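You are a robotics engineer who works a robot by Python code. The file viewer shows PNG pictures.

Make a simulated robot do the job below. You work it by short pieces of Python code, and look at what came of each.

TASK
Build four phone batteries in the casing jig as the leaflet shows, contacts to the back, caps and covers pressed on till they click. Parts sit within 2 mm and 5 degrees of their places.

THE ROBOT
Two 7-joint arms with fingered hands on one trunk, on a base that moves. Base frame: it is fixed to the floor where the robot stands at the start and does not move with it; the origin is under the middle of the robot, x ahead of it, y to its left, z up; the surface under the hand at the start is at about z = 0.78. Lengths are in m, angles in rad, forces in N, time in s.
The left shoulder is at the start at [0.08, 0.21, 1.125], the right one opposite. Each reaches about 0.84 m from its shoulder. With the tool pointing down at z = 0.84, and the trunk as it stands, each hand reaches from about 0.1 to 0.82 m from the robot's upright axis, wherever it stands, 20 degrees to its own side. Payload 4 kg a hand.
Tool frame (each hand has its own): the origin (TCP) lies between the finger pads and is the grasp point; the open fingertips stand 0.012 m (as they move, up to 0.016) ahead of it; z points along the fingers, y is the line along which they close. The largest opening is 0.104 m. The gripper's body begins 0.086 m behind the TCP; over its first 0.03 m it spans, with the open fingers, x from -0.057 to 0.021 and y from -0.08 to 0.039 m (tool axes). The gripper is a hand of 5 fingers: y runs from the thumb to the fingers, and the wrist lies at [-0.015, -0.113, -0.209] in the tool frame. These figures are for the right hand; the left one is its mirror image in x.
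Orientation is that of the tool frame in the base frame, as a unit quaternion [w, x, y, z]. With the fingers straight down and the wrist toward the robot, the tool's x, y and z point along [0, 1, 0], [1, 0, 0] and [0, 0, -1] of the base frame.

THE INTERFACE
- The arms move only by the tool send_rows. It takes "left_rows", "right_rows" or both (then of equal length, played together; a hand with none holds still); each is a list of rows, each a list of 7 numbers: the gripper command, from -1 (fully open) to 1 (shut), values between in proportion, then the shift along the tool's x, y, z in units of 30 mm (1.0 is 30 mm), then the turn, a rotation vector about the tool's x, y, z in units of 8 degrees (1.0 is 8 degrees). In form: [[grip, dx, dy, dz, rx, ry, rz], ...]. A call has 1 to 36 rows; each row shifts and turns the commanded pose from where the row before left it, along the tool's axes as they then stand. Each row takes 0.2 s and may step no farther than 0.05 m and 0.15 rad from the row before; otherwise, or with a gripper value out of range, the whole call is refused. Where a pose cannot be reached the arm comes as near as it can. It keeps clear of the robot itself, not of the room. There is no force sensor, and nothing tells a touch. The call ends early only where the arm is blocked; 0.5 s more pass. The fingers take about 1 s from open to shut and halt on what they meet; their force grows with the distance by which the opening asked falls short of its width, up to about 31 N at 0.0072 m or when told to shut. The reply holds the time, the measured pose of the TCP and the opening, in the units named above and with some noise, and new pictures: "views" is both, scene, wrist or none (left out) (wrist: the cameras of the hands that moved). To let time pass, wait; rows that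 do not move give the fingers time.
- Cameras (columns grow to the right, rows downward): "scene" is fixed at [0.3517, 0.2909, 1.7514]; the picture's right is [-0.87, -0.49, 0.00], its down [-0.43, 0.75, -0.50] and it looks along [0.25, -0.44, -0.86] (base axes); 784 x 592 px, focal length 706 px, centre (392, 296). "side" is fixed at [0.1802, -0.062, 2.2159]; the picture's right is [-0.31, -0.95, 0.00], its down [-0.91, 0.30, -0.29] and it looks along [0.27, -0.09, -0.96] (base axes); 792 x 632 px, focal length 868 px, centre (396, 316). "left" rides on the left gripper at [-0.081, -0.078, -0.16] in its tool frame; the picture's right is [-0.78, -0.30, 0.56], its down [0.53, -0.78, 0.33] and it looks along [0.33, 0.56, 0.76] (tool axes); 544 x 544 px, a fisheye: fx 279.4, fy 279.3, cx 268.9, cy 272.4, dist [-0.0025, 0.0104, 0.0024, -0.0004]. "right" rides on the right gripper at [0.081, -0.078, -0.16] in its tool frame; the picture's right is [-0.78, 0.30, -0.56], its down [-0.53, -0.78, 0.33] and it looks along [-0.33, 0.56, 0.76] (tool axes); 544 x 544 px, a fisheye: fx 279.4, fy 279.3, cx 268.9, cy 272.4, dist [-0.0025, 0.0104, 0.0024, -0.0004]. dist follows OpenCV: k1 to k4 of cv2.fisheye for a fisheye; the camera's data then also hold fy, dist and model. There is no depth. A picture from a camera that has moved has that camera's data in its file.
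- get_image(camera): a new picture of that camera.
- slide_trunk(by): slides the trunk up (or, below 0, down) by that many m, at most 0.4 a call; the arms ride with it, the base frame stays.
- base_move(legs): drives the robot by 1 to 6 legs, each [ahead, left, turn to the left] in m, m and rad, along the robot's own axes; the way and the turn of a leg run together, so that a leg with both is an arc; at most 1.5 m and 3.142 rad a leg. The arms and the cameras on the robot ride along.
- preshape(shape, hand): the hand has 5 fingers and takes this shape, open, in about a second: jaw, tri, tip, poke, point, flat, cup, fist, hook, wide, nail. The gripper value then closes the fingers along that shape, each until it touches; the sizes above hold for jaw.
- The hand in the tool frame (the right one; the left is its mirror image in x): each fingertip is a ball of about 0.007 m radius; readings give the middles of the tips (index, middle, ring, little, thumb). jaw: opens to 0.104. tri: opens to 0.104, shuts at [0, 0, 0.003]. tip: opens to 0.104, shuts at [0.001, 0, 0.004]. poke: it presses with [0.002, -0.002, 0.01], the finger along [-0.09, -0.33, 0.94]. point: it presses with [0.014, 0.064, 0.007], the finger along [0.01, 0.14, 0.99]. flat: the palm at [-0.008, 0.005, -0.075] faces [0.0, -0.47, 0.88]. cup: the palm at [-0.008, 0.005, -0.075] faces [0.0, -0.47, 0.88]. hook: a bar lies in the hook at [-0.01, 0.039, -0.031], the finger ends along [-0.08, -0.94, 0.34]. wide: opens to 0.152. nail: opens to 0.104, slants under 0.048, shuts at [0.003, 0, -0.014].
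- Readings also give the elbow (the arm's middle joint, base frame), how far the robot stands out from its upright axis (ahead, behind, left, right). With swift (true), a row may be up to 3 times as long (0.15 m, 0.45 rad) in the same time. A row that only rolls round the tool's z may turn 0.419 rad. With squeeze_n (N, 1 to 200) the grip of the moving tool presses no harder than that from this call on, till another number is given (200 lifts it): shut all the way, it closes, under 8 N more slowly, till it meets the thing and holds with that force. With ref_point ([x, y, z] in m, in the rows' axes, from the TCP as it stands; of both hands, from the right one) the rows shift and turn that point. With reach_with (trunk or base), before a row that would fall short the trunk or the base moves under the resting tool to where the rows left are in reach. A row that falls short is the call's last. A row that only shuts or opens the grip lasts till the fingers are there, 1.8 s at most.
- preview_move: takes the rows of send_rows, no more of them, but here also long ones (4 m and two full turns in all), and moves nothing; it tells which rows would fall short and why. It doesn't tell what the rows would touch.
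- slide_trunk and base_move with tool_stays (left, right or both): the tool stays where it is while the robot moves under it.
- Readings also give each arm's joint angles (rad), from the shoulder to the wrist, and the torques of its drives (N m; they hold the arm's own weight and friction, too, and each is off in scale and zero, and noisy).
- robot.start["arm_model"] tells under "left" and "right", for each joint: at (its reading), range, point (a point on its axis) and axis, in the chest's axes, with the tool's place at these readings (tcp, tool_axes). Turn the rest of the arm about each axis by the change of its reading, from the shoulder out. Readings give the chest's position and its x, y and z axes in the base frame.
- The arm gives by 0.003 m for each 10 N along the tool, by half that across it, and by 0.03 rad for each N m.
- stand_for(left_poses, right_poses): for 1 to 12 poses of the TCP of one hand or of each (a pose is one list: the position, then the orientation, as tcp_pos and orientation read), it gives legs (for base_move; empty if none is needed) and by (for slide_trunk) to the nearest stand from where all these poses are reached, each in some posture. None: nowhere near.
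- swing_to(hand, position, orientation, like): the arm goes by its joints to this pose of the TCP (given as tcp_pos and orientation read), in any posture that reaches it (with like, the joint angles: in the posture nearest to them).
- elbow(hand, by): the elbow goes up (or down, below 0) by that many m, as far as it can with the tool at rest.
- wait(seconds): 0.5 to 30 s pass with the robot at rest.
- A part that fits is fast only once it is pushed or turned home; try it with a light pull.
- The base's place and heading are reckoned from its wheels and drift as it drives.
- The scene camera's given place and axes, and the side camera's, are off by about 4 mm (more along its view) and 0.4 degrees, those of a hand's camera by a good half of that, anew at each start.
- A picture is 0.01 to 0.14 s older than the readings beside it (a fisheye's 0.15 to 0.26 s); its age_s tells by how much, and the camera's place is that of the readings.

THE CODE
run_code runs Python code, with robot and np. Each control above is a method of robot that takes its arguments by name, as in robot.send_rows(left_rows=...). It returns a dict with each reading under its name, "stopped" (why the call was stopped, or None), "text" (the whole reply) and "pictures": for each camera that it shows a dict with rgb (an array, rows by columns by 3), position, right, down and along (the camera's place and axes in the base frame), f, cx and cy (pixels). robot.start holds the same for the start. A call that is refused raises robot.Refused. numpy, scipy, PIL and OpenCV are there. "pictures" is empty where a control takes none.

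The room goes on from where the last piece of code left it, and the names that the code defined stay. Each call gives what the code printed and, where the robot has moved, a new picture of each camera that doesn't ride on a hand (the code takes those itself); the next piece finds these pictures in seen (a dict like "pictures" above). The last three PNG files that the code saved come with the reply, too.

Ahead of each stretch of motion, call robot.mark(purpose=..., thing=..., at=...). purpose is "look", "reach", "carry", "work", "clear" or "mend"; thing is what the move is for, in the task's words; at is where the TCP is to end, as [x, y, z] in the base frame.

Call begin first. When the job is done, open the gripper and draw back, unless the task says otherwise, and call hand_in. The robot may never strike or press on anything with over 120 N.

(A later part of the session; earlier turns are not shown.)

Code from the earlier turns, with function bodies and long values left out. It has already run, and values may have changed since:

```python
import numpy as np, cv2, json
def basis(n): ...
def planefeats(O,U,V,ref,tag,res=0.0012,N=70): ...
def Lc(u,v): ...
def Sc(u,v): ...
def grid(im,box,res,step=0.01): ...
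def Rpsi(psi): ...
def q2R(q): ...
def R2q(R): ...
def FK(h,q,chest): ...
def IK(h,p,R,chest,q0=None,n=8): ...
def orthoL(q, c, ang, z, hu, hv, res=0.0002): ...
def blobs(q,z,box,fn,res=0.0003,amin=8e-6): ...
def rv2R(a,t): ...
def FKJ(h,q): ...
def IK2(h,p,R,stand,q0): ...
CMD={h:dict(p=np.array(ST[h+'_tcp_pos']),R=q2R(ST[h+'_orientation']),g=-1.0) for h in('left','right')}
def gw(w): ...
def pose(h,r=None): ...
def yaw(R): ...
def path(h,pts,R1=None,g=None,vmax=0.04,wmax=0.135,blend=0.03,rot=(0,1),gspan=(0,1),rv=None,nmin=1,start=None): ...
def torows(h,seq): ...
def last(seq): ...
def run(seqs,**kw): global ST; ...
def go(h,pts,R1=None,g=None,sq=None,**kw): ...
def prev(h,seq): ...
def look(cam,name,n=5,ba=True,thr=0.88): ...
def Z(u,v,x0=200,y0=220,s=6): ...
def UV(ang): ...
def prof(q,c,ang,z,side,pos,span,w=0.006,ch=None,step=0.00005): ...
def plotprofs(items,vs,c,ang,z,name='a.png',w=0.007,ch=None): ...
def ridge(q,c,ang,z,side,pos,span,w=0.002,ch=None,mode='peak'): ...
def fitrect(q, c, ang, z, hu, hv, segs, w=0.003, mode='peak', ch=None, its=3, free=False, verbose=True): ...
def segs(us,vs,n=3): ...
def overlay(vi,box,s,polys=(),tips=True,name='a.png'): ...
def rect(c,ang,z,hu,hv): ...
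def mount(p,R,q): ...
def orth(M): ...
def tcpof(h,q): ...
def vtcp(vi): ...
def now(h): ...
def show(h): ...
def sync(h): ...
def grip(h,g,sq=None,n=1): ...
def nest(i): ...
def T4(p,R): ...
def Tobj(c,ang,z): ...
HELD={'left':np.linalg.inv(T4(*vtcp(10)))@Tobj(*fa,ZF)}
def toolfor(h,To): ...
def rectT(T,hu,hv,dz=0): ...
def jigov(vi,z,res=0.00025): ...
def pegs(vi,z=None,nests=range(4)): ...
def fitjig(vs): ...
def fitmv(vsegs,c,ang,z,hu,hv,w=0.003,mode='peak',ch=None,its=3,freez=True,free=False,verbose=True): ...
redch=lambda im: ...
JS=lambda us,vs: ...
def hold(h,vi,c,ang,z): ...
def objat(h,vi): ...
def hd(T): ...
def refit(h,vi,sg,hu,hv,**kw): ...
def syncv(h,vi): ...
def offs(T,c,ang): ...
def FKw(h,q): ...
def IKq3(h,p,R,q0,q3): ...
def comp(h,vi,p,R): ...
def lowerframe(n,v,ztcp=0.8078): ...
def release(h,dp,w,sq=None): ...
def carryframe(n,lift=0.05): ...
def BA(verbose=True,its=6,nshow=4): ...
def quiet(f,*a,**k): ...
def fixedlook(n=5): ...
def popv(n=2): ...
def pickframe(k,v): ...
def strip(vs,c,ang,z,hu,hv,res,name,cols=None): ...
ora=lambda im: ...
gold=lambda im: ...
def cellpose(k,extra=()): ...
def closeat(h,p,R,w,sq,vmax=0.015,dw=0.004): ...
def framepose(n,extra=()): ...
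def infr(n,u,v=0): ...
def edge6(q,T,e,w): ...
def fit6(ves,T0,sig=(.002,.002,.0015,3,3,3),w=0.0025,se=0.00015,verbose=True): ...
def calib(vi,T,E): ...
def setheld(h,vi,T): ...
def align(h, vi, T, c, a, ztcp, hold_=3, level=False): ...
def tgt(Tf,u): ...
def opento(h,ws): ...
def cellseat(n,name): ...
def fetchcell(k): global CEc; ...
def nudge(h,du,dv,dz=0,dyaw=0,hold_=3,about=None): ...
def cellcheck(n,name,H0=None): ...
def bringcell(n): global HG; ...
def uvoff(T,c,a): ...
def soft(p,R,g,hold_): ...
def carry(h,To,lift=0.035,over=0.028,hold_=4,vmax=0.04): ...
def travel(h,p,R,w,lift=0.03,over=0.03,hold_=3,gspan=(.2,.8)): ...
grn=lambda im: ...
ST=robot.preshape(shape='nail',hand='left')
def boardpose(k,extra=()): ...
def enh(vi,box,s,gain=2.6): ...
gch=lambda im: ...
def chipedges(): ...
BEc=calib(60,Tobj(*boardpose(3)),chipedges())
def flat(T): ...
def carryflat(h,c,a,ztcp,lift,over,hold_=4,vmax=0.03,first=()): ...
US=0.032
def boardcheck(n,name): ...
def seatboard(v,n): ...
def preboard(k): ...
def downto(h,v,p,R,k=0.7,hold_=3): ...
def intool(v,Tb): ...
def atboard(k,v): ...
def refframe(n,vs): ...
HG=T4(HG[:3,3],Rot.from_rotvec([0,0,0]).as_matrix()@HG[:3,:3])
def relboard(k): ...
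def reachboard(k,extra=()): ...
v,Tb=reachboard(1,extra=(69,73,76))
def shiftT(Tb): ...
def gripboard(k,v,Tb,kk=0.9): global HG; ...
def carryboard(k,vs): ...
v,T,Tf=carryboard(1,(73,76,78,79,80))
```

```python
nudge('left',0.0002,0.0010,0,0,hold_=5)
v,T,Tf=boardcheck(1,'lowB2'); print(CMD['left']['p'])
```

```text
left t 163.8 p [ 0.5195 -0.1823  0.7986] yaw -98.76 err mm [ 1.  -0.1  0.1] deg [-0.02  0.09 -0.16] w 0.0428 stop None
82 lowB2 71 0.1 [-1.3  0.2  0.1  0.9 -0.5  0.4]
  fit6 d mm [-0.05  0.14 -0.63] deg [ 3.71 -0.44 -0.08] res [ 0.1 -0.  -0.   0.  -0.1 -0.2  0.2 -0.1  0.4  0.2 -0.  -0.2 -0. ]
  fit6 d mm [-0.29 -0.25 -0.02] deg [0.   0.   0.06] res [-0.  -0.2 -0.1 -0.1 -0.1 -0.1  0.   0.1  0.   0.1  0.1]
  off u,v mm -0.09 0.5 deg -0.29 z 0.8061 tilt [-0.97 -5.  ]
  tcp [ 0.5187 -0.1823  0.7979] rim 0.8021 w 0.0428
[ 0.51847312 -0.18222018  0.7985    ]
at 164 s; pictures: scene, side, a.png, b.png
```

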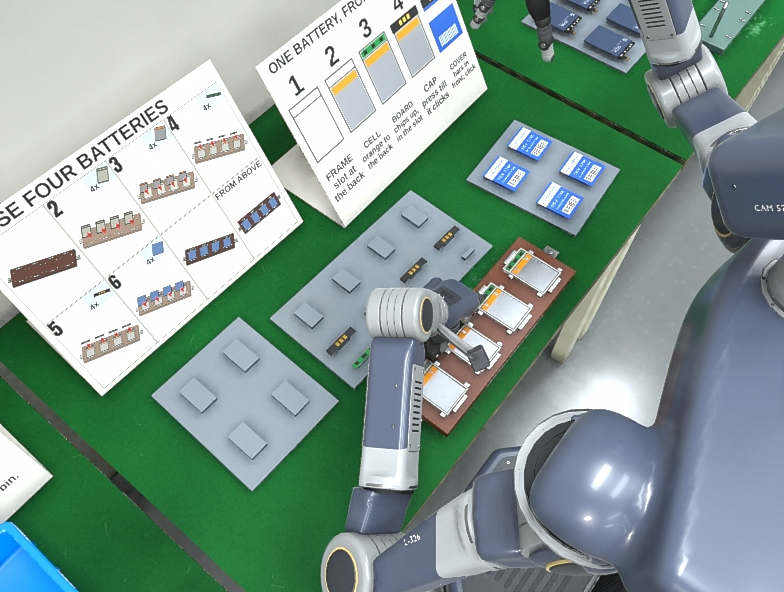

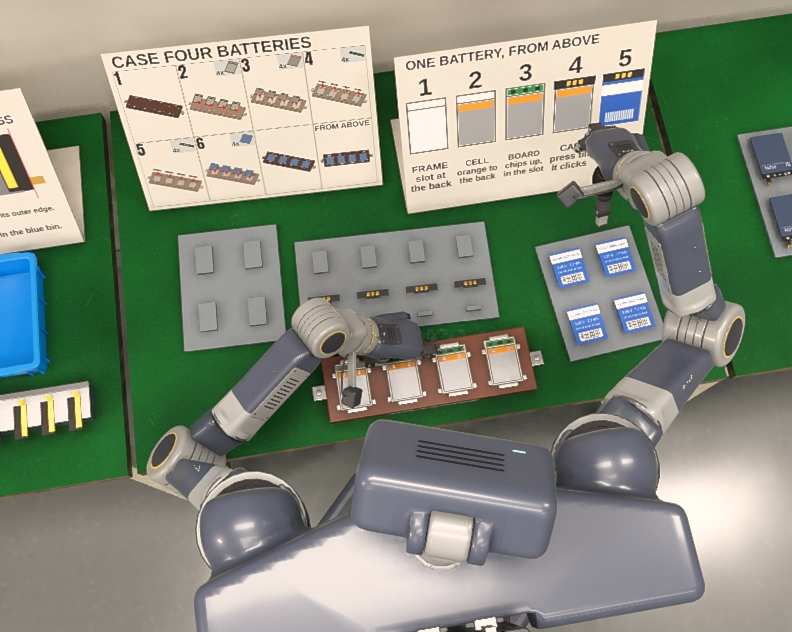

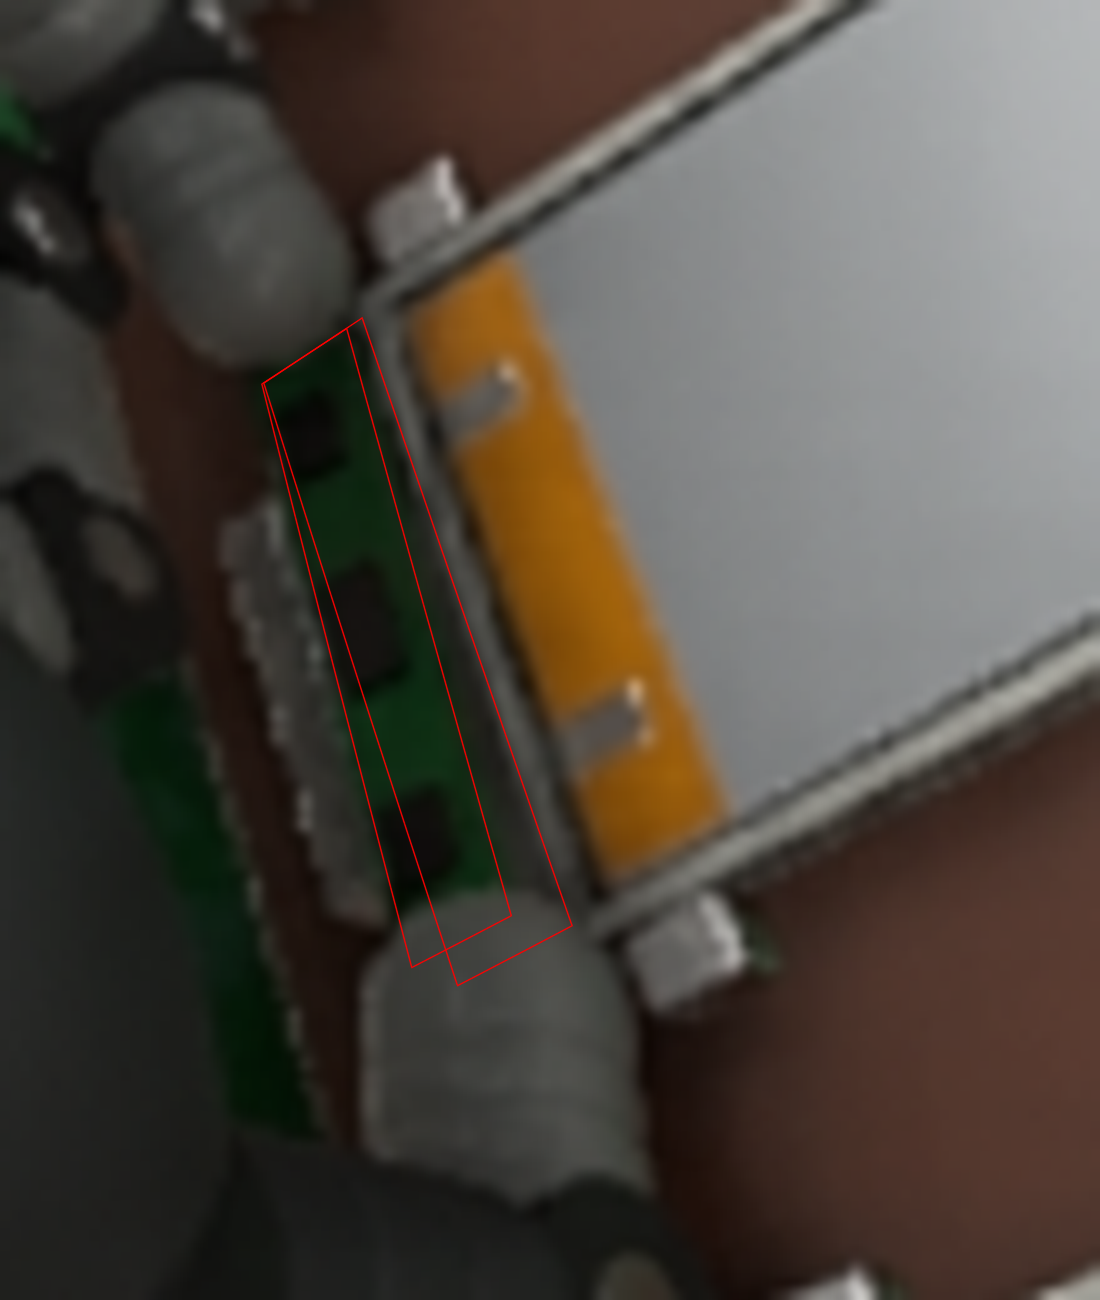

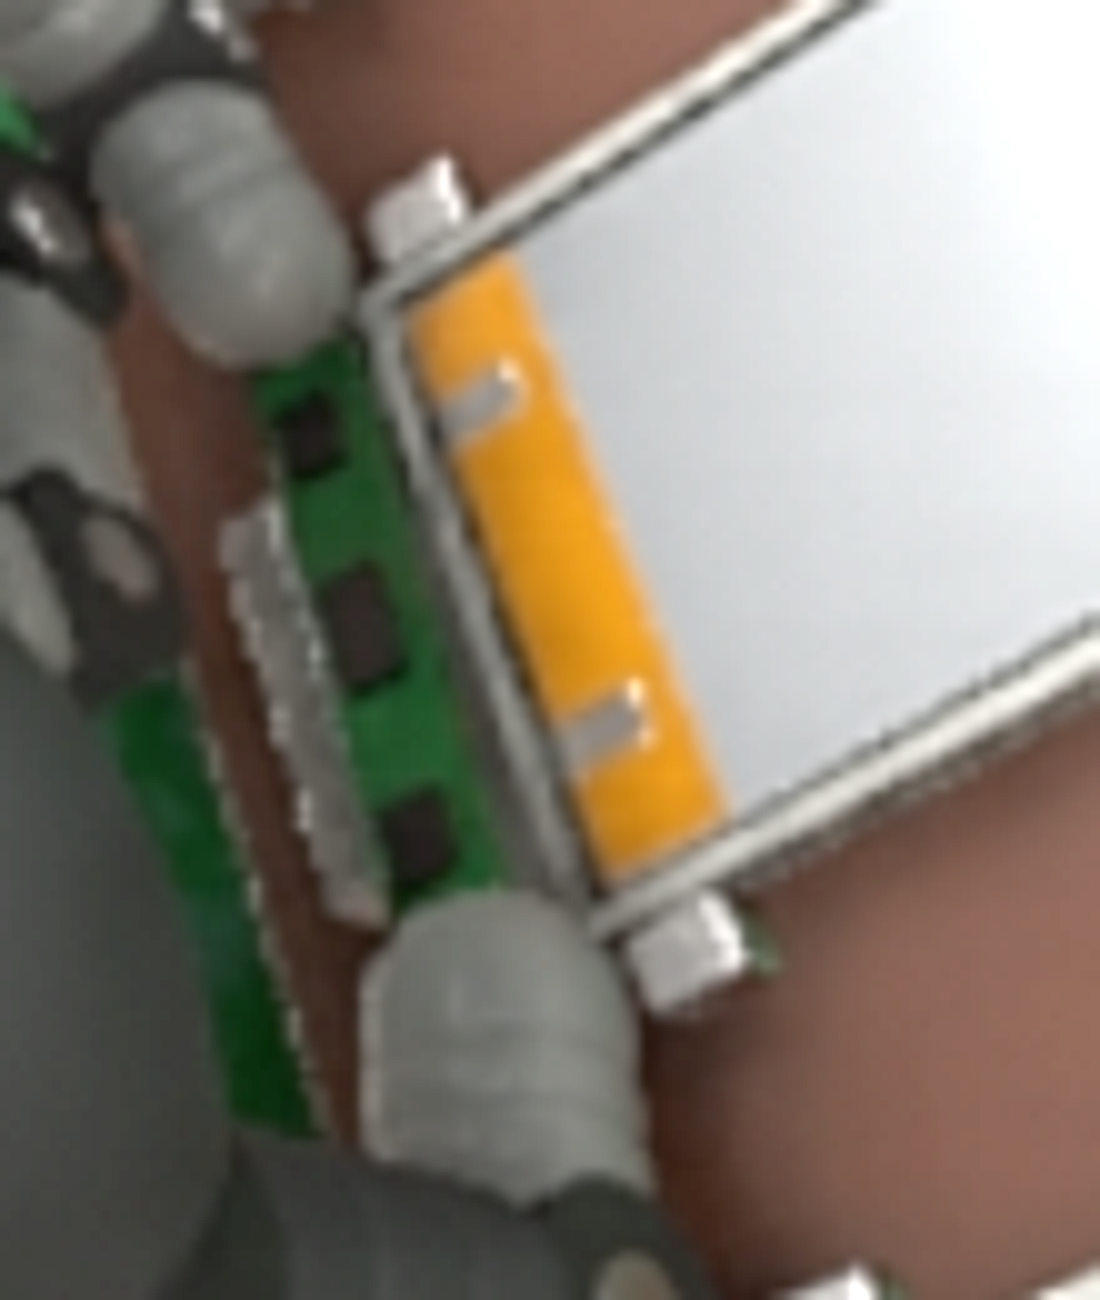

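```python
v=relboard(1)
```

```text
left t 165.2 p [ 0.5195 -0.1823  0.7986] yaw -98.76 err mm [ 1.  -0.1  0.1] deg [-0.03  0.1  -0.16] w 0.0491 stop None
83 relB2 71 0.1 [-1.3  0.3  0.1  0.9 -0.5  0.4]
  fit6 d mm [-0.2  -0.29  1.42] deg [1.61 0.28 0.22] res [ 0.   0.  -0.1  0.  -0.2  0.2 -0.   0. ]
  off u,v mm -0.2 -0.29 deg 0.23 z 0.7995 tilt [ 0.02 -1.63]
at 165 s; pictures: scene, side, b.png
```

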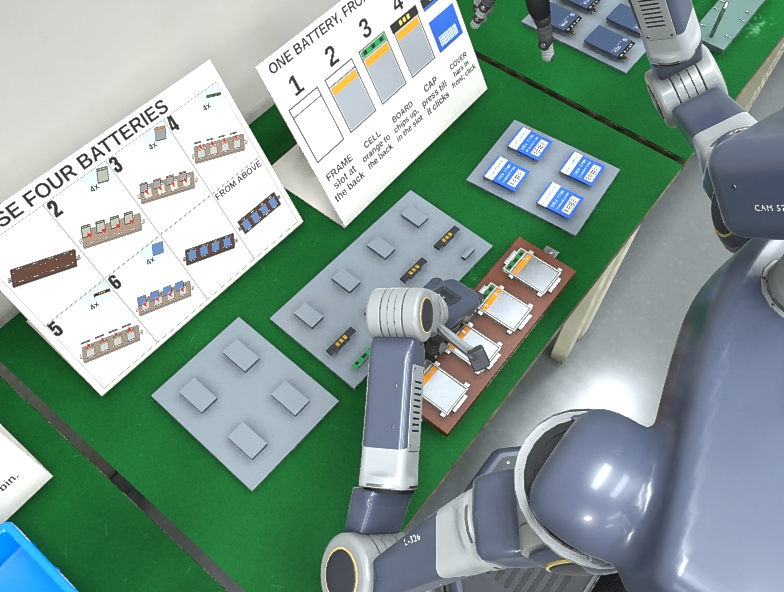

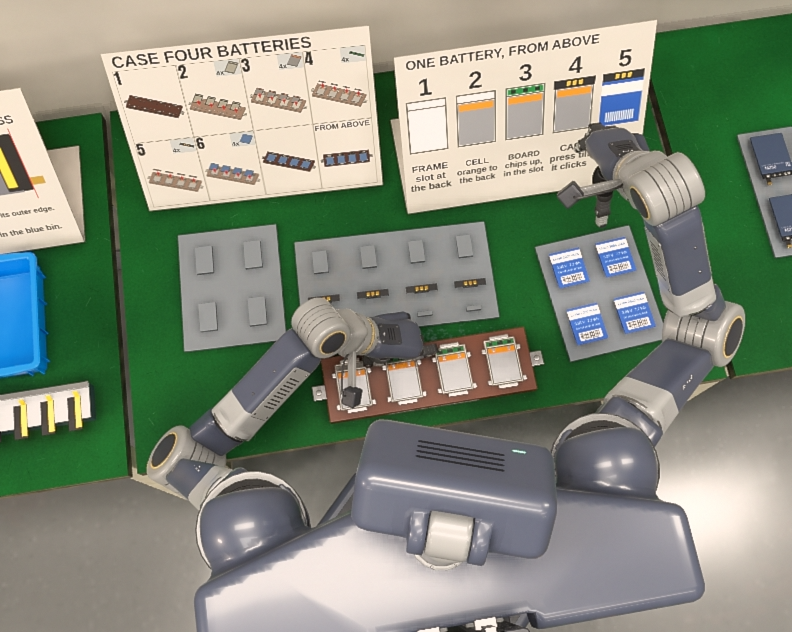

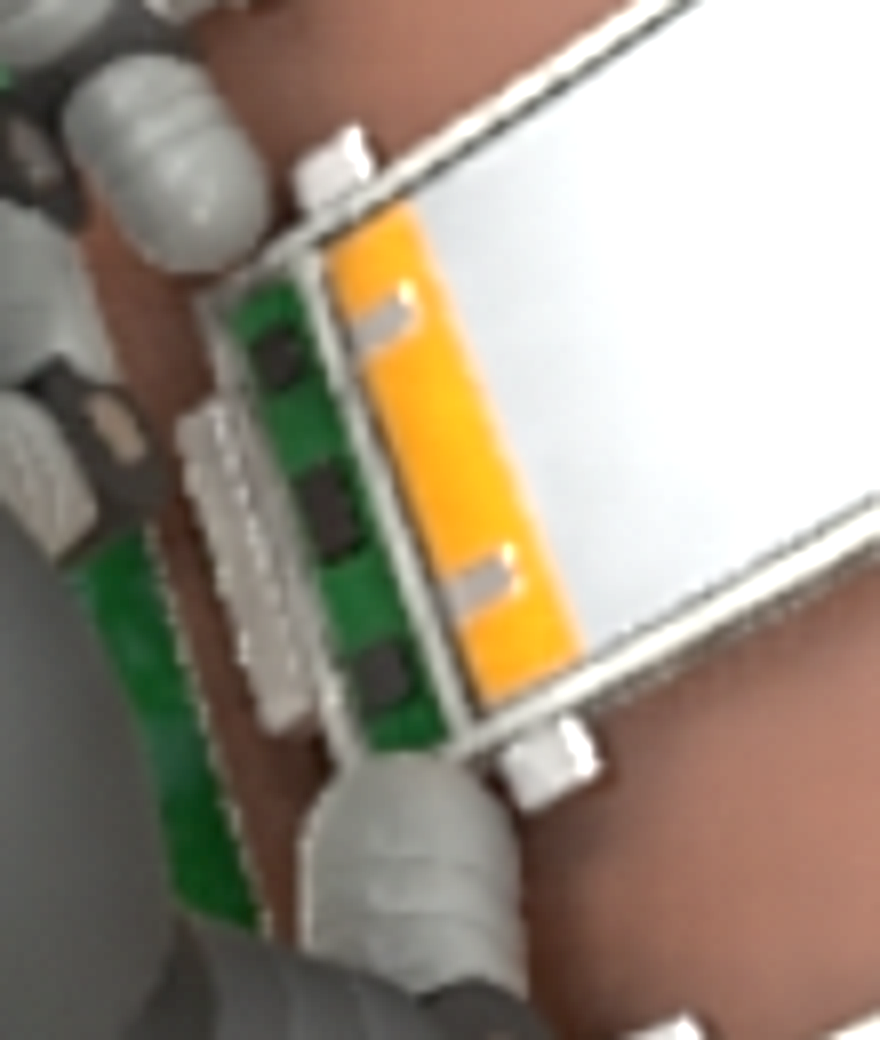

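```python
v,Tb=reachboard(0,extra=(79,81))
```

```text
left t 168.7 p [ 0.6183 -0.0854  0.7865] yaw -101.51 err mm [ 1.1  1.8 -0.7] deg [-0.02  0.09  0.14] w 0.0553 stop None
84 atB1 66 0.09 [ 3.   1.2  0.3  0.  -0.2  0. ]
  fit6 d mm [ 0.44  0.06 -0.01] deg [0.01 0.01 0.3 ] res [-0.   0.1 -0.  -0.1  0.1  0.2  0.1  0.  -0.   0.  -0.1 -0.1  0.2]
  in tool mm [ 1.01  1.92 -8.8 ] yaw 0.3 tcp [ 0.6176 -0.0859  0.7866] w 0.0553
at 169 s; pictures: scene, side, a.png
```

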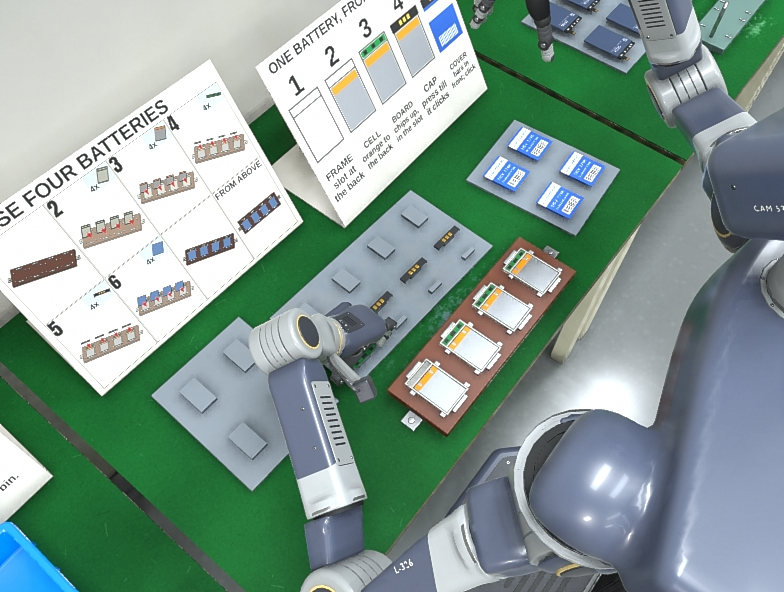

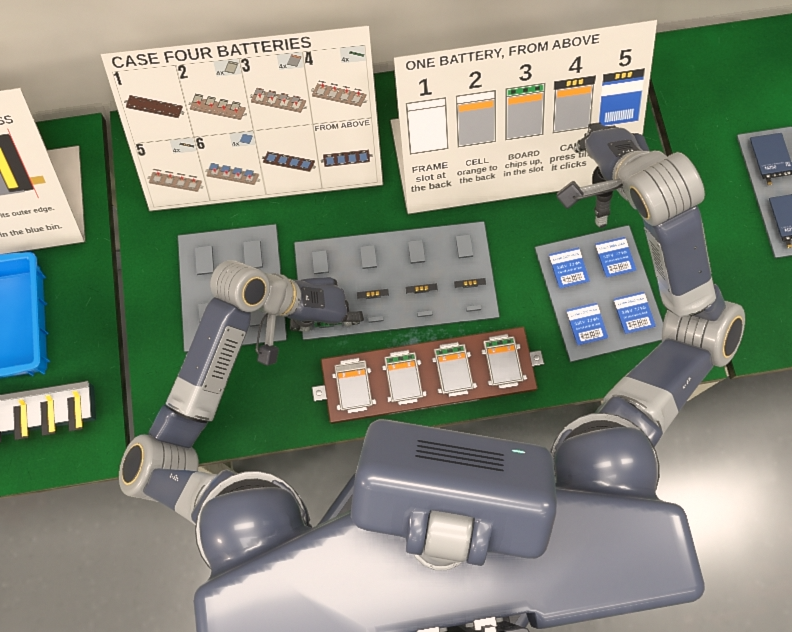

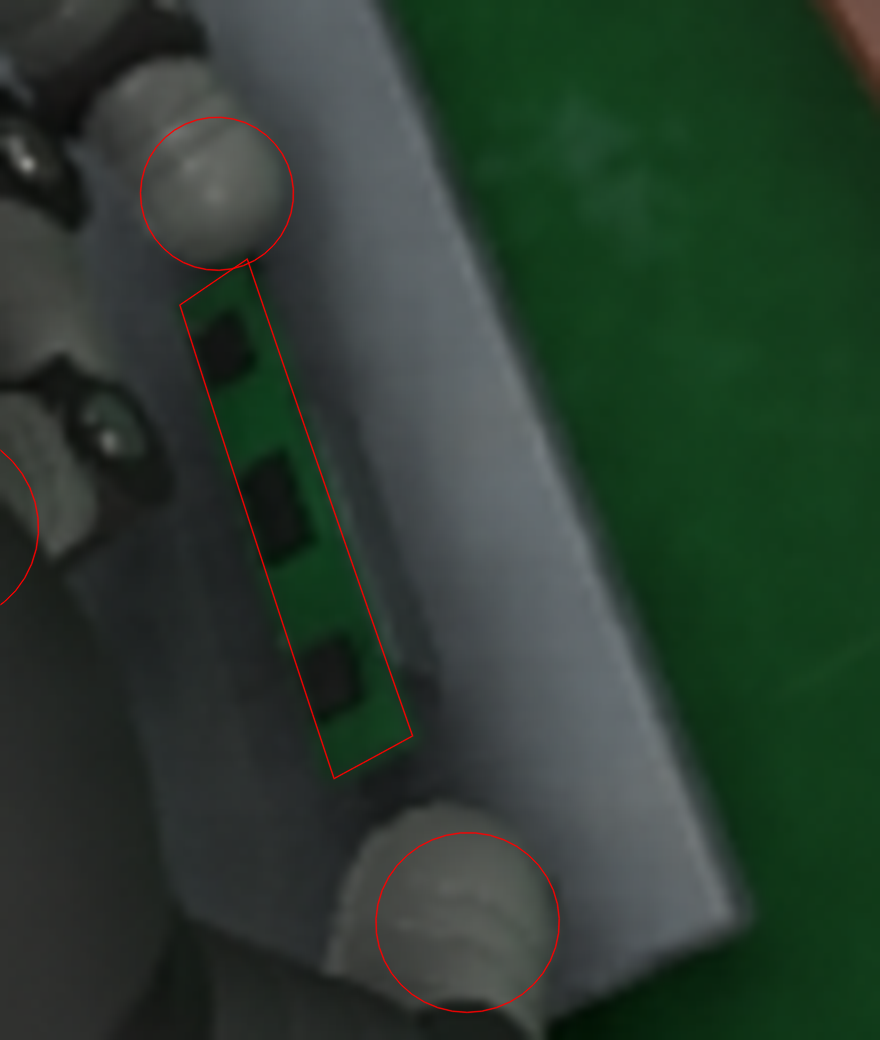

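```python
v=gripboard(0,v,Tb,kk=1.0)
```

```text
left t 170.9 p [ 0.6179 -0.087   0.7878] yaw -101.55 err mm [-0.1  1.1  0.6] deg [-0.16  0.15  0.1 ] w 0.0427 stop None
85 gripB1 67 0.08 [ 0.3  1.6  0.9 -0.7  0.1  0.7]
  fit6 d mm [ 0.46 -1.25  0.04] deg [-1.11  0.37 -0.48] res [ 0.8  0.1  0.1 -0.1  0.   0.   0.  -0.2  0.1 -0.  -0.1 -0.3  0. ]
  in tool mm [ 0.41  1.67 -7.92] yaw -0.2 tcp [ 0.6184 -0.0876  0.7875] w 0.0427
[-0.0004, 0.0289, -0.0139] [-0.0012, -0.0305, -0.0152]
at 171 s; pictures: scene, side, a.png
```

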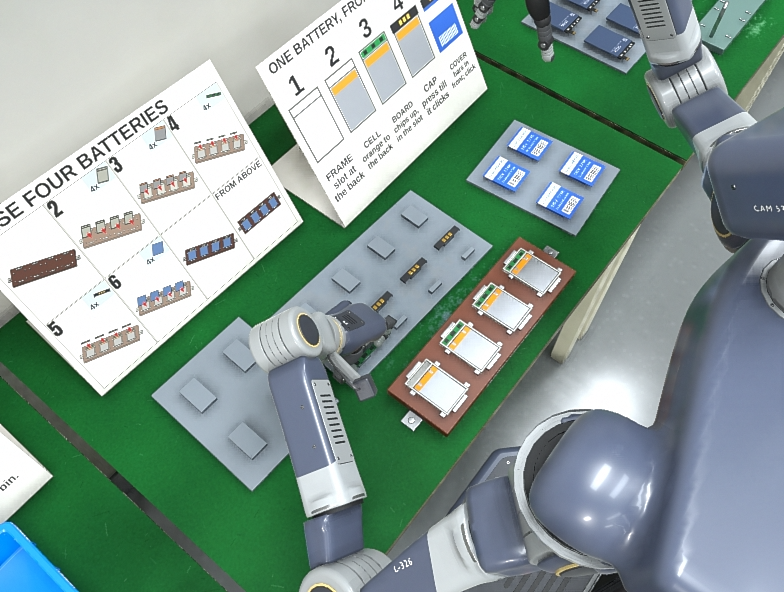

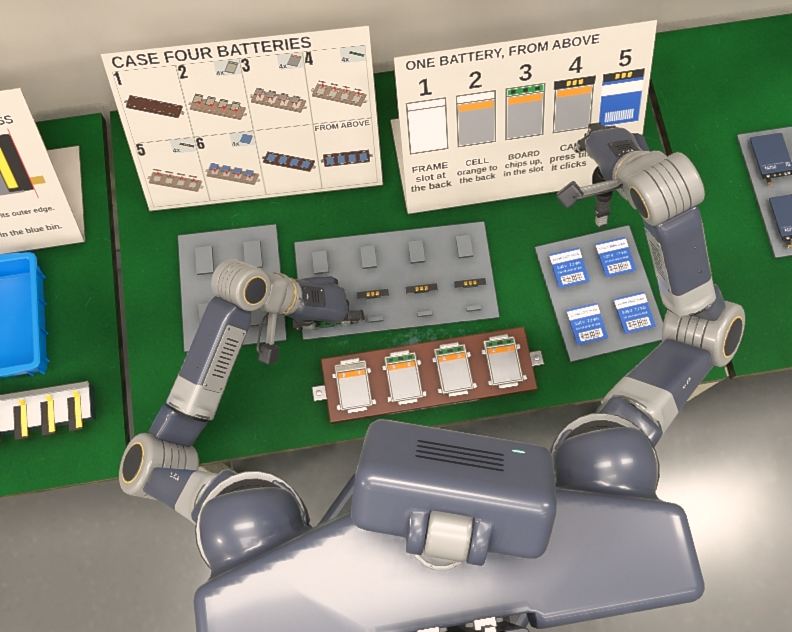

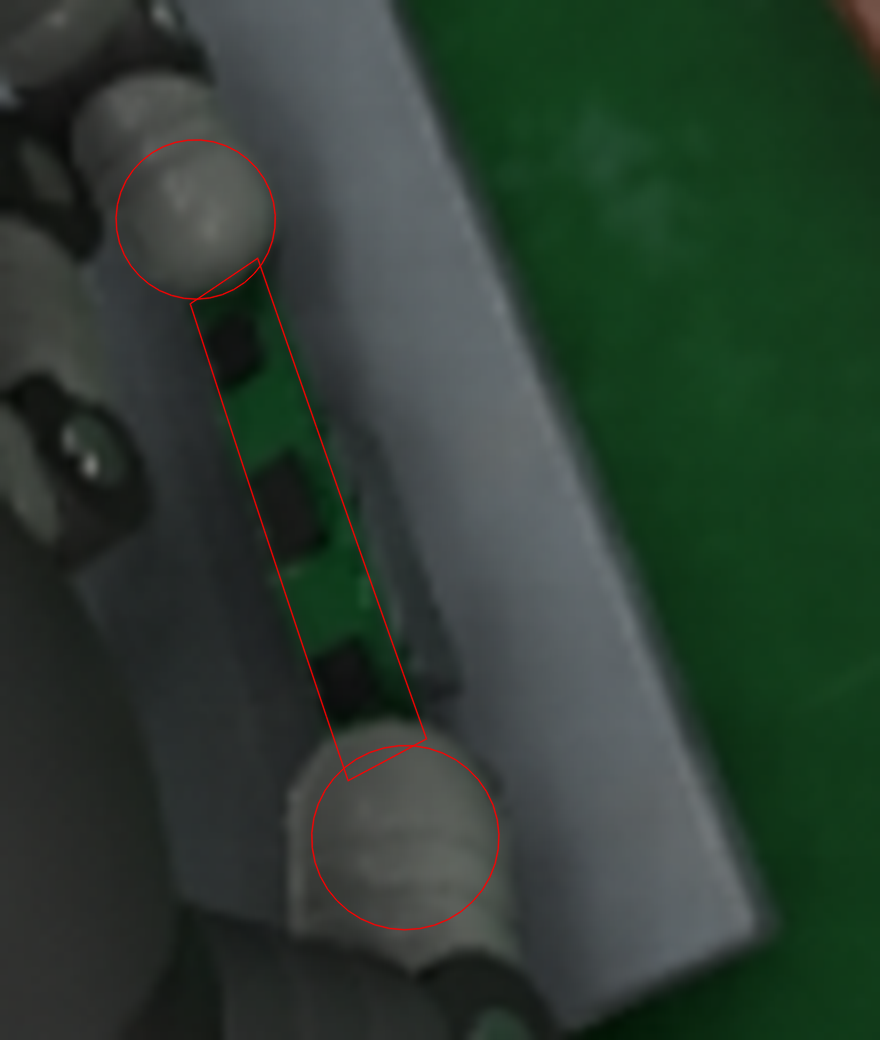

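```python
def carryboard(k,vs):
    refframe(k,vs); c,a,z=infr(k,US)
    robot.mark(purpose='carry',thing='board %d'%(k+1),at=[float(c[0]),float(c[1]),0.798])
    carryflat('left',c-np.array([0.0006,0.0000]),a,0.7992,0.032,0.022,hold_=7,first=(0.001,0.0025,0.0045))
    r=boardcheck(k,'hovB%d'%(k+1)); print('cmd',CMD['left']['p'].round(4)); return r
v,T,Tf=carryboard(0,(79,80,81,83,84,85))
```

```text
fit6 d mm [-0.11  0.64 -0.28] deg [ 0.   -0.   -0.59] res [ 0.  -0.1 -0.1  0.2 -0.3 -0.2  0.1  0.1  0.2  0.5  0.4 -0.1 -0.2 -0.2  0.1 -0.4 -0.3 -0.   0.   0.1  0.4  0.3 -0.3 -0.4 -0.4 -0.2 -0.2 -0.1 -0.3 -0.3 -0.3 -0.2 -0.3 -0.3 -0.3 -0.4 -0.3 -0.2 -0.1
 -0.4 -0.4 -0.4 -0.2 -0.3  0.5  0.4  0.4  0.3  0.3  0.3  0.2  0.2  0.2  0.8  0.7  0.5  0.5  0.4  0.3  0.4  0.4  0.3  0.3  0.3  0.9  0.8]
0 (array([ 0.5005792 , -0.09554401]), np.float64(-9.491411824889477), np.float64(0.8020512522561343))
left t 174.8 p [ 0.5312 -0.0973  0.7984] yaw -99.17 err mm [-0.2  1.8 -0.8] deg [0.   0.08 0.12] w 0.0427 stop None
86 hovB1 68 0.09 [ 0.4 -0.3 -0.  -0.3  0.  -0.2]
  fit6 d mm [-0.12  0.15 -0.06] deg [-0.65  5.07 -0.23] res [ 0.5 -0.1  0.1 -0.   0.  -0.2 -0.2  0.1  0.2  0.1 -0.2 -0.2  0. ]
  fit6 d mm [-0.38  0.3  -0.02] deg [0.   0.   0.13] res [-0.1 -0.  -0.1 -0.  -0.   0.   0.   0.   0.1  0.2  0.1]
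  off u,v mm -0.63 1.36 deg -0.36 z 0.8066 tilt [5.55 0.74]
  tcp [ 0.5314 -0.0974  0.7987] rim 0.8021 w 0.0427
cmd [ 0.5314 -0.0991  0.7992]
at 175 s; pictures: scene, side, a.png, b.png
```

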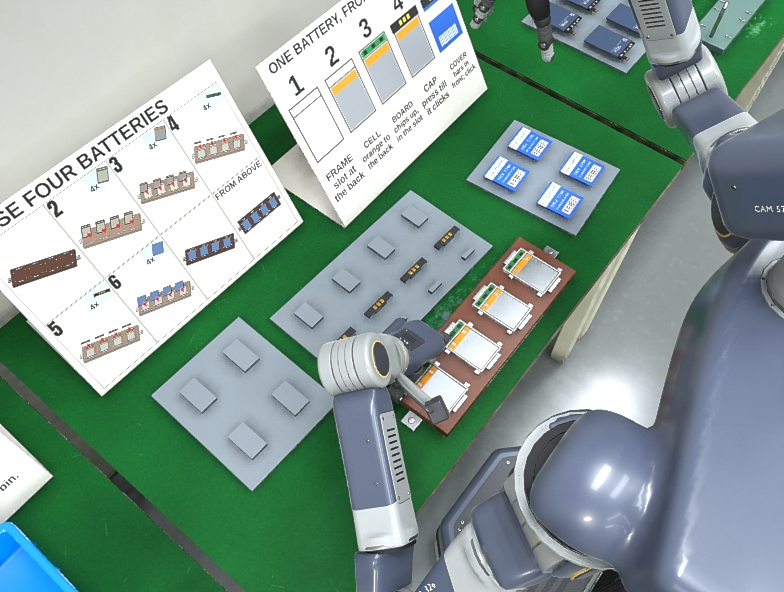

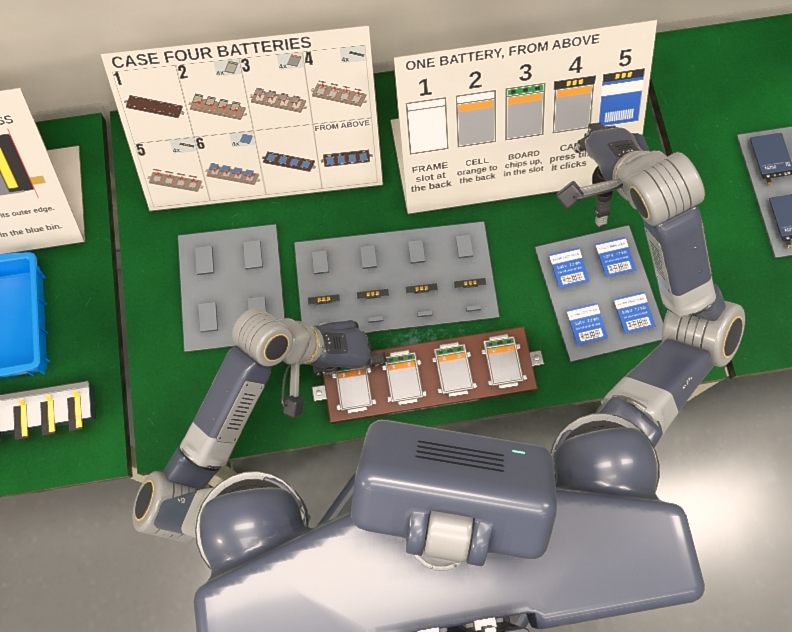

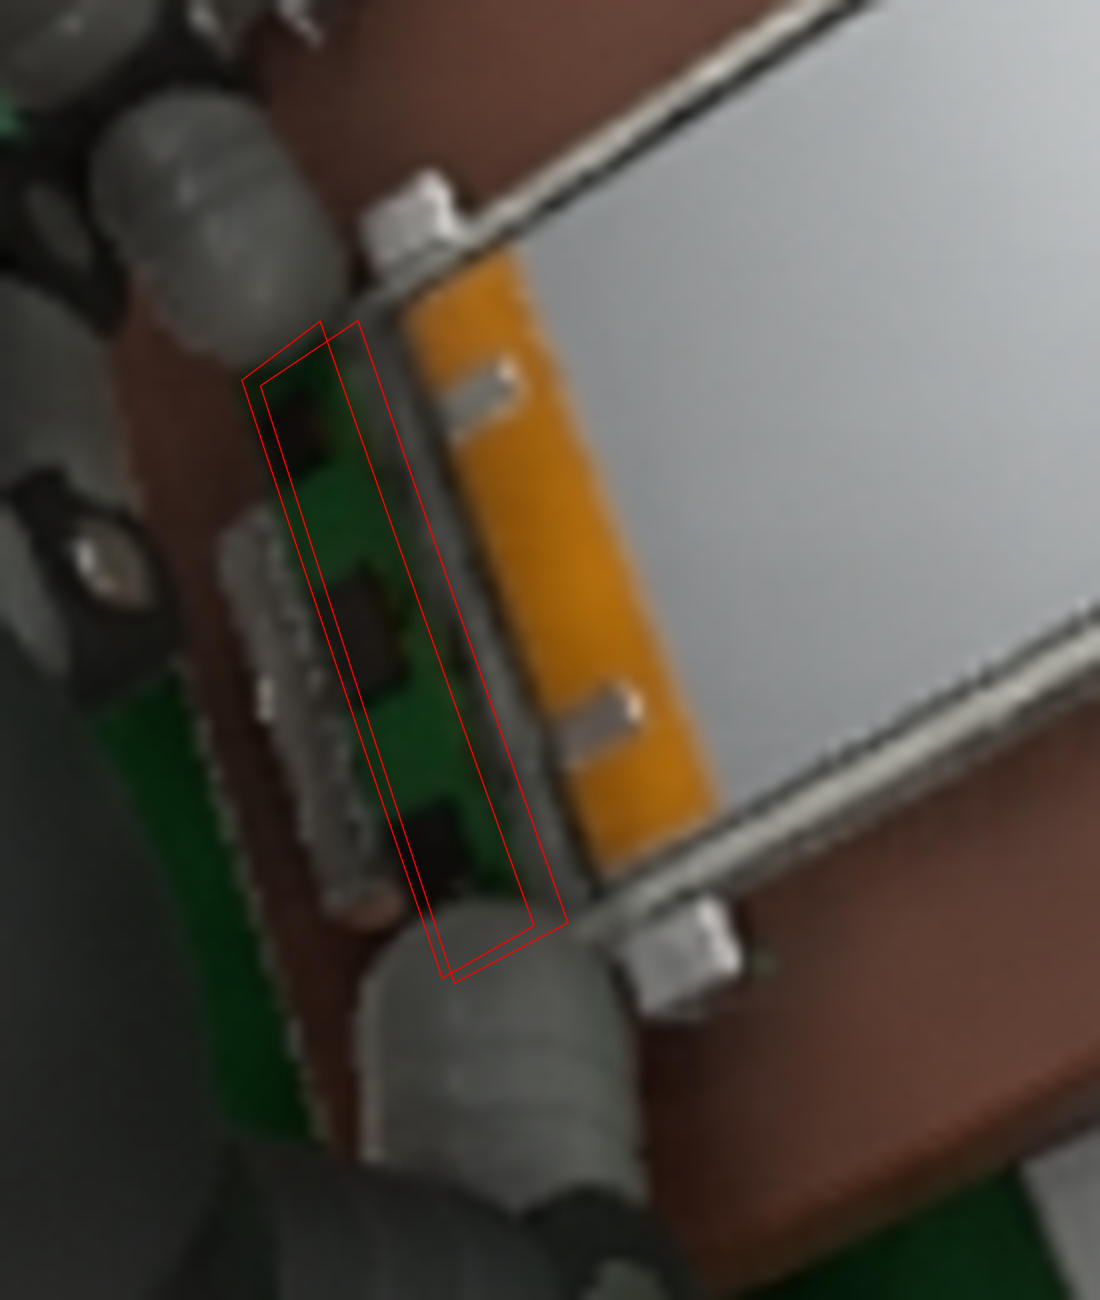

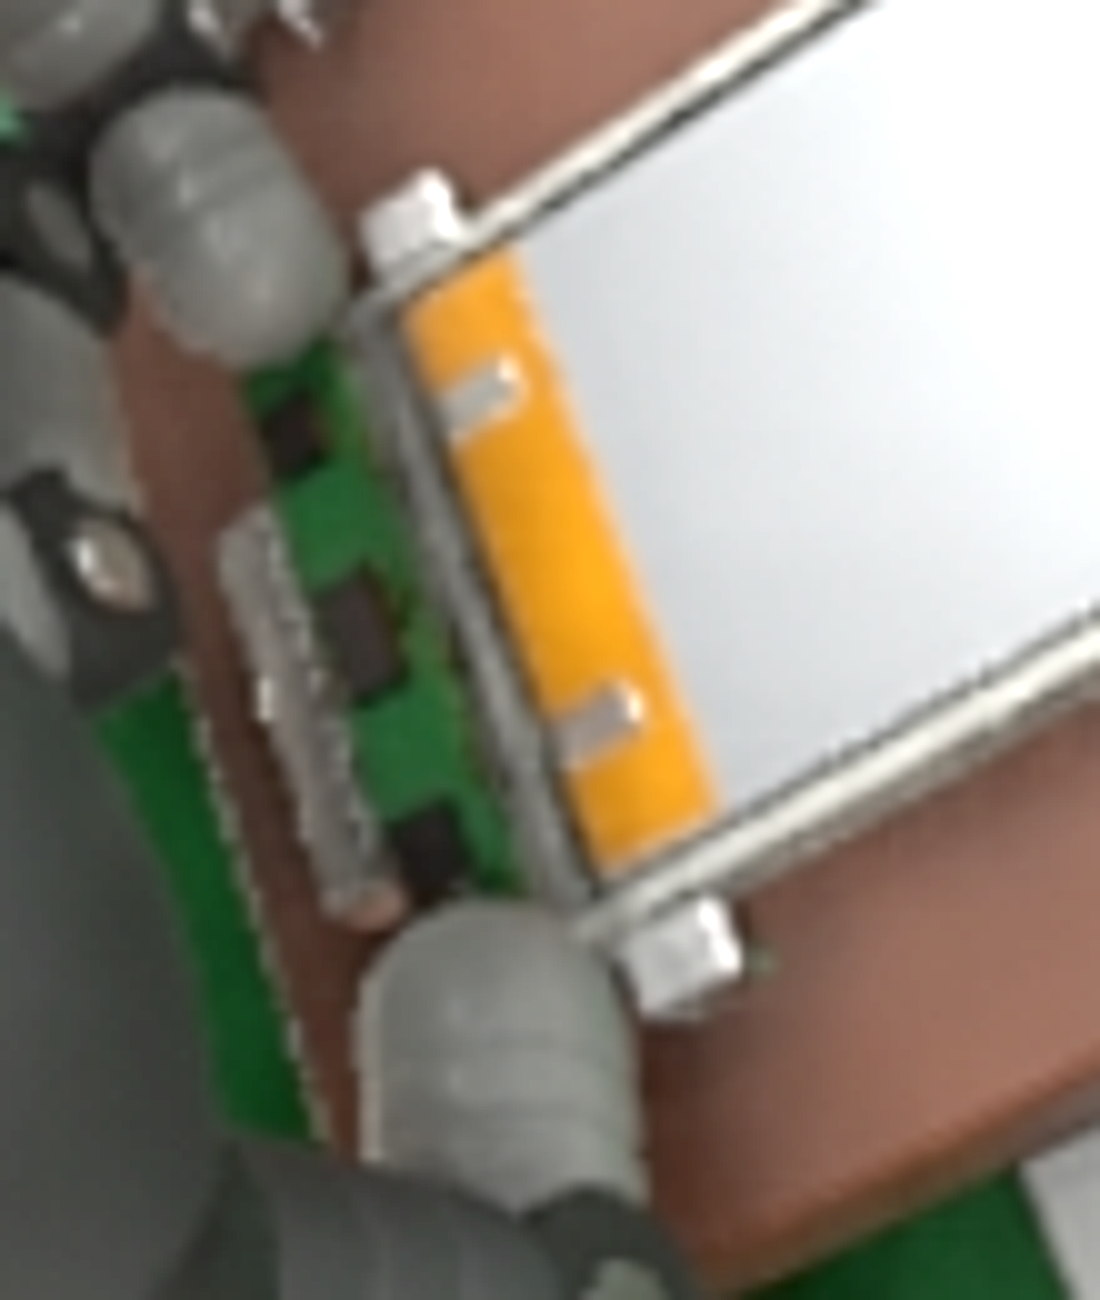

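```python
nudge('left',0.0006,-0.0006,-0.0014,0.1,hold_=6)
v,T,Tf=boardcheck(0,'lowB1'); print(CMD['left']['p'])
```

```text
left t 176.1 p [ 0.5319 -0.1     0.7962] yaw -99.14 err mm [-0.  -0.2 -1.6] deg [0.05 0.12 0.05] w 0.0427 stop None
87 lowB1 68 0.08 [ 0.9 -1.4  0.6  0.2  1.3 -1.8]
  fit6 d mm [-0.13  0.21  0.13] deg [-1.19  3.43 -0.31] res [ 0.4 -0.   0.1 -0.2  0.  -0.3 -0.1  0.   0.7  0.2 -0.1 -0.3  0.1]
  fit6 d mm [-0.29  0.21 -0.02] deg [0.   0.   0.13] res [-0.1 -0.1 -0.1 -0.1 -0.  -0.  -0.   0.1  0.1  0.2  0.1]
  off u,v mm 0.28 0.9 deg -0.42 z 0.8052 tilt [4.01 1.55]
  tcp [ 0.5323 -0.0982  0.7972] rim 0.8021 w 0.0427
[ 0.5319043  -0.09979793  0.7978    ]
at 176 s; pictures: scene, side, a.png, b.png
```

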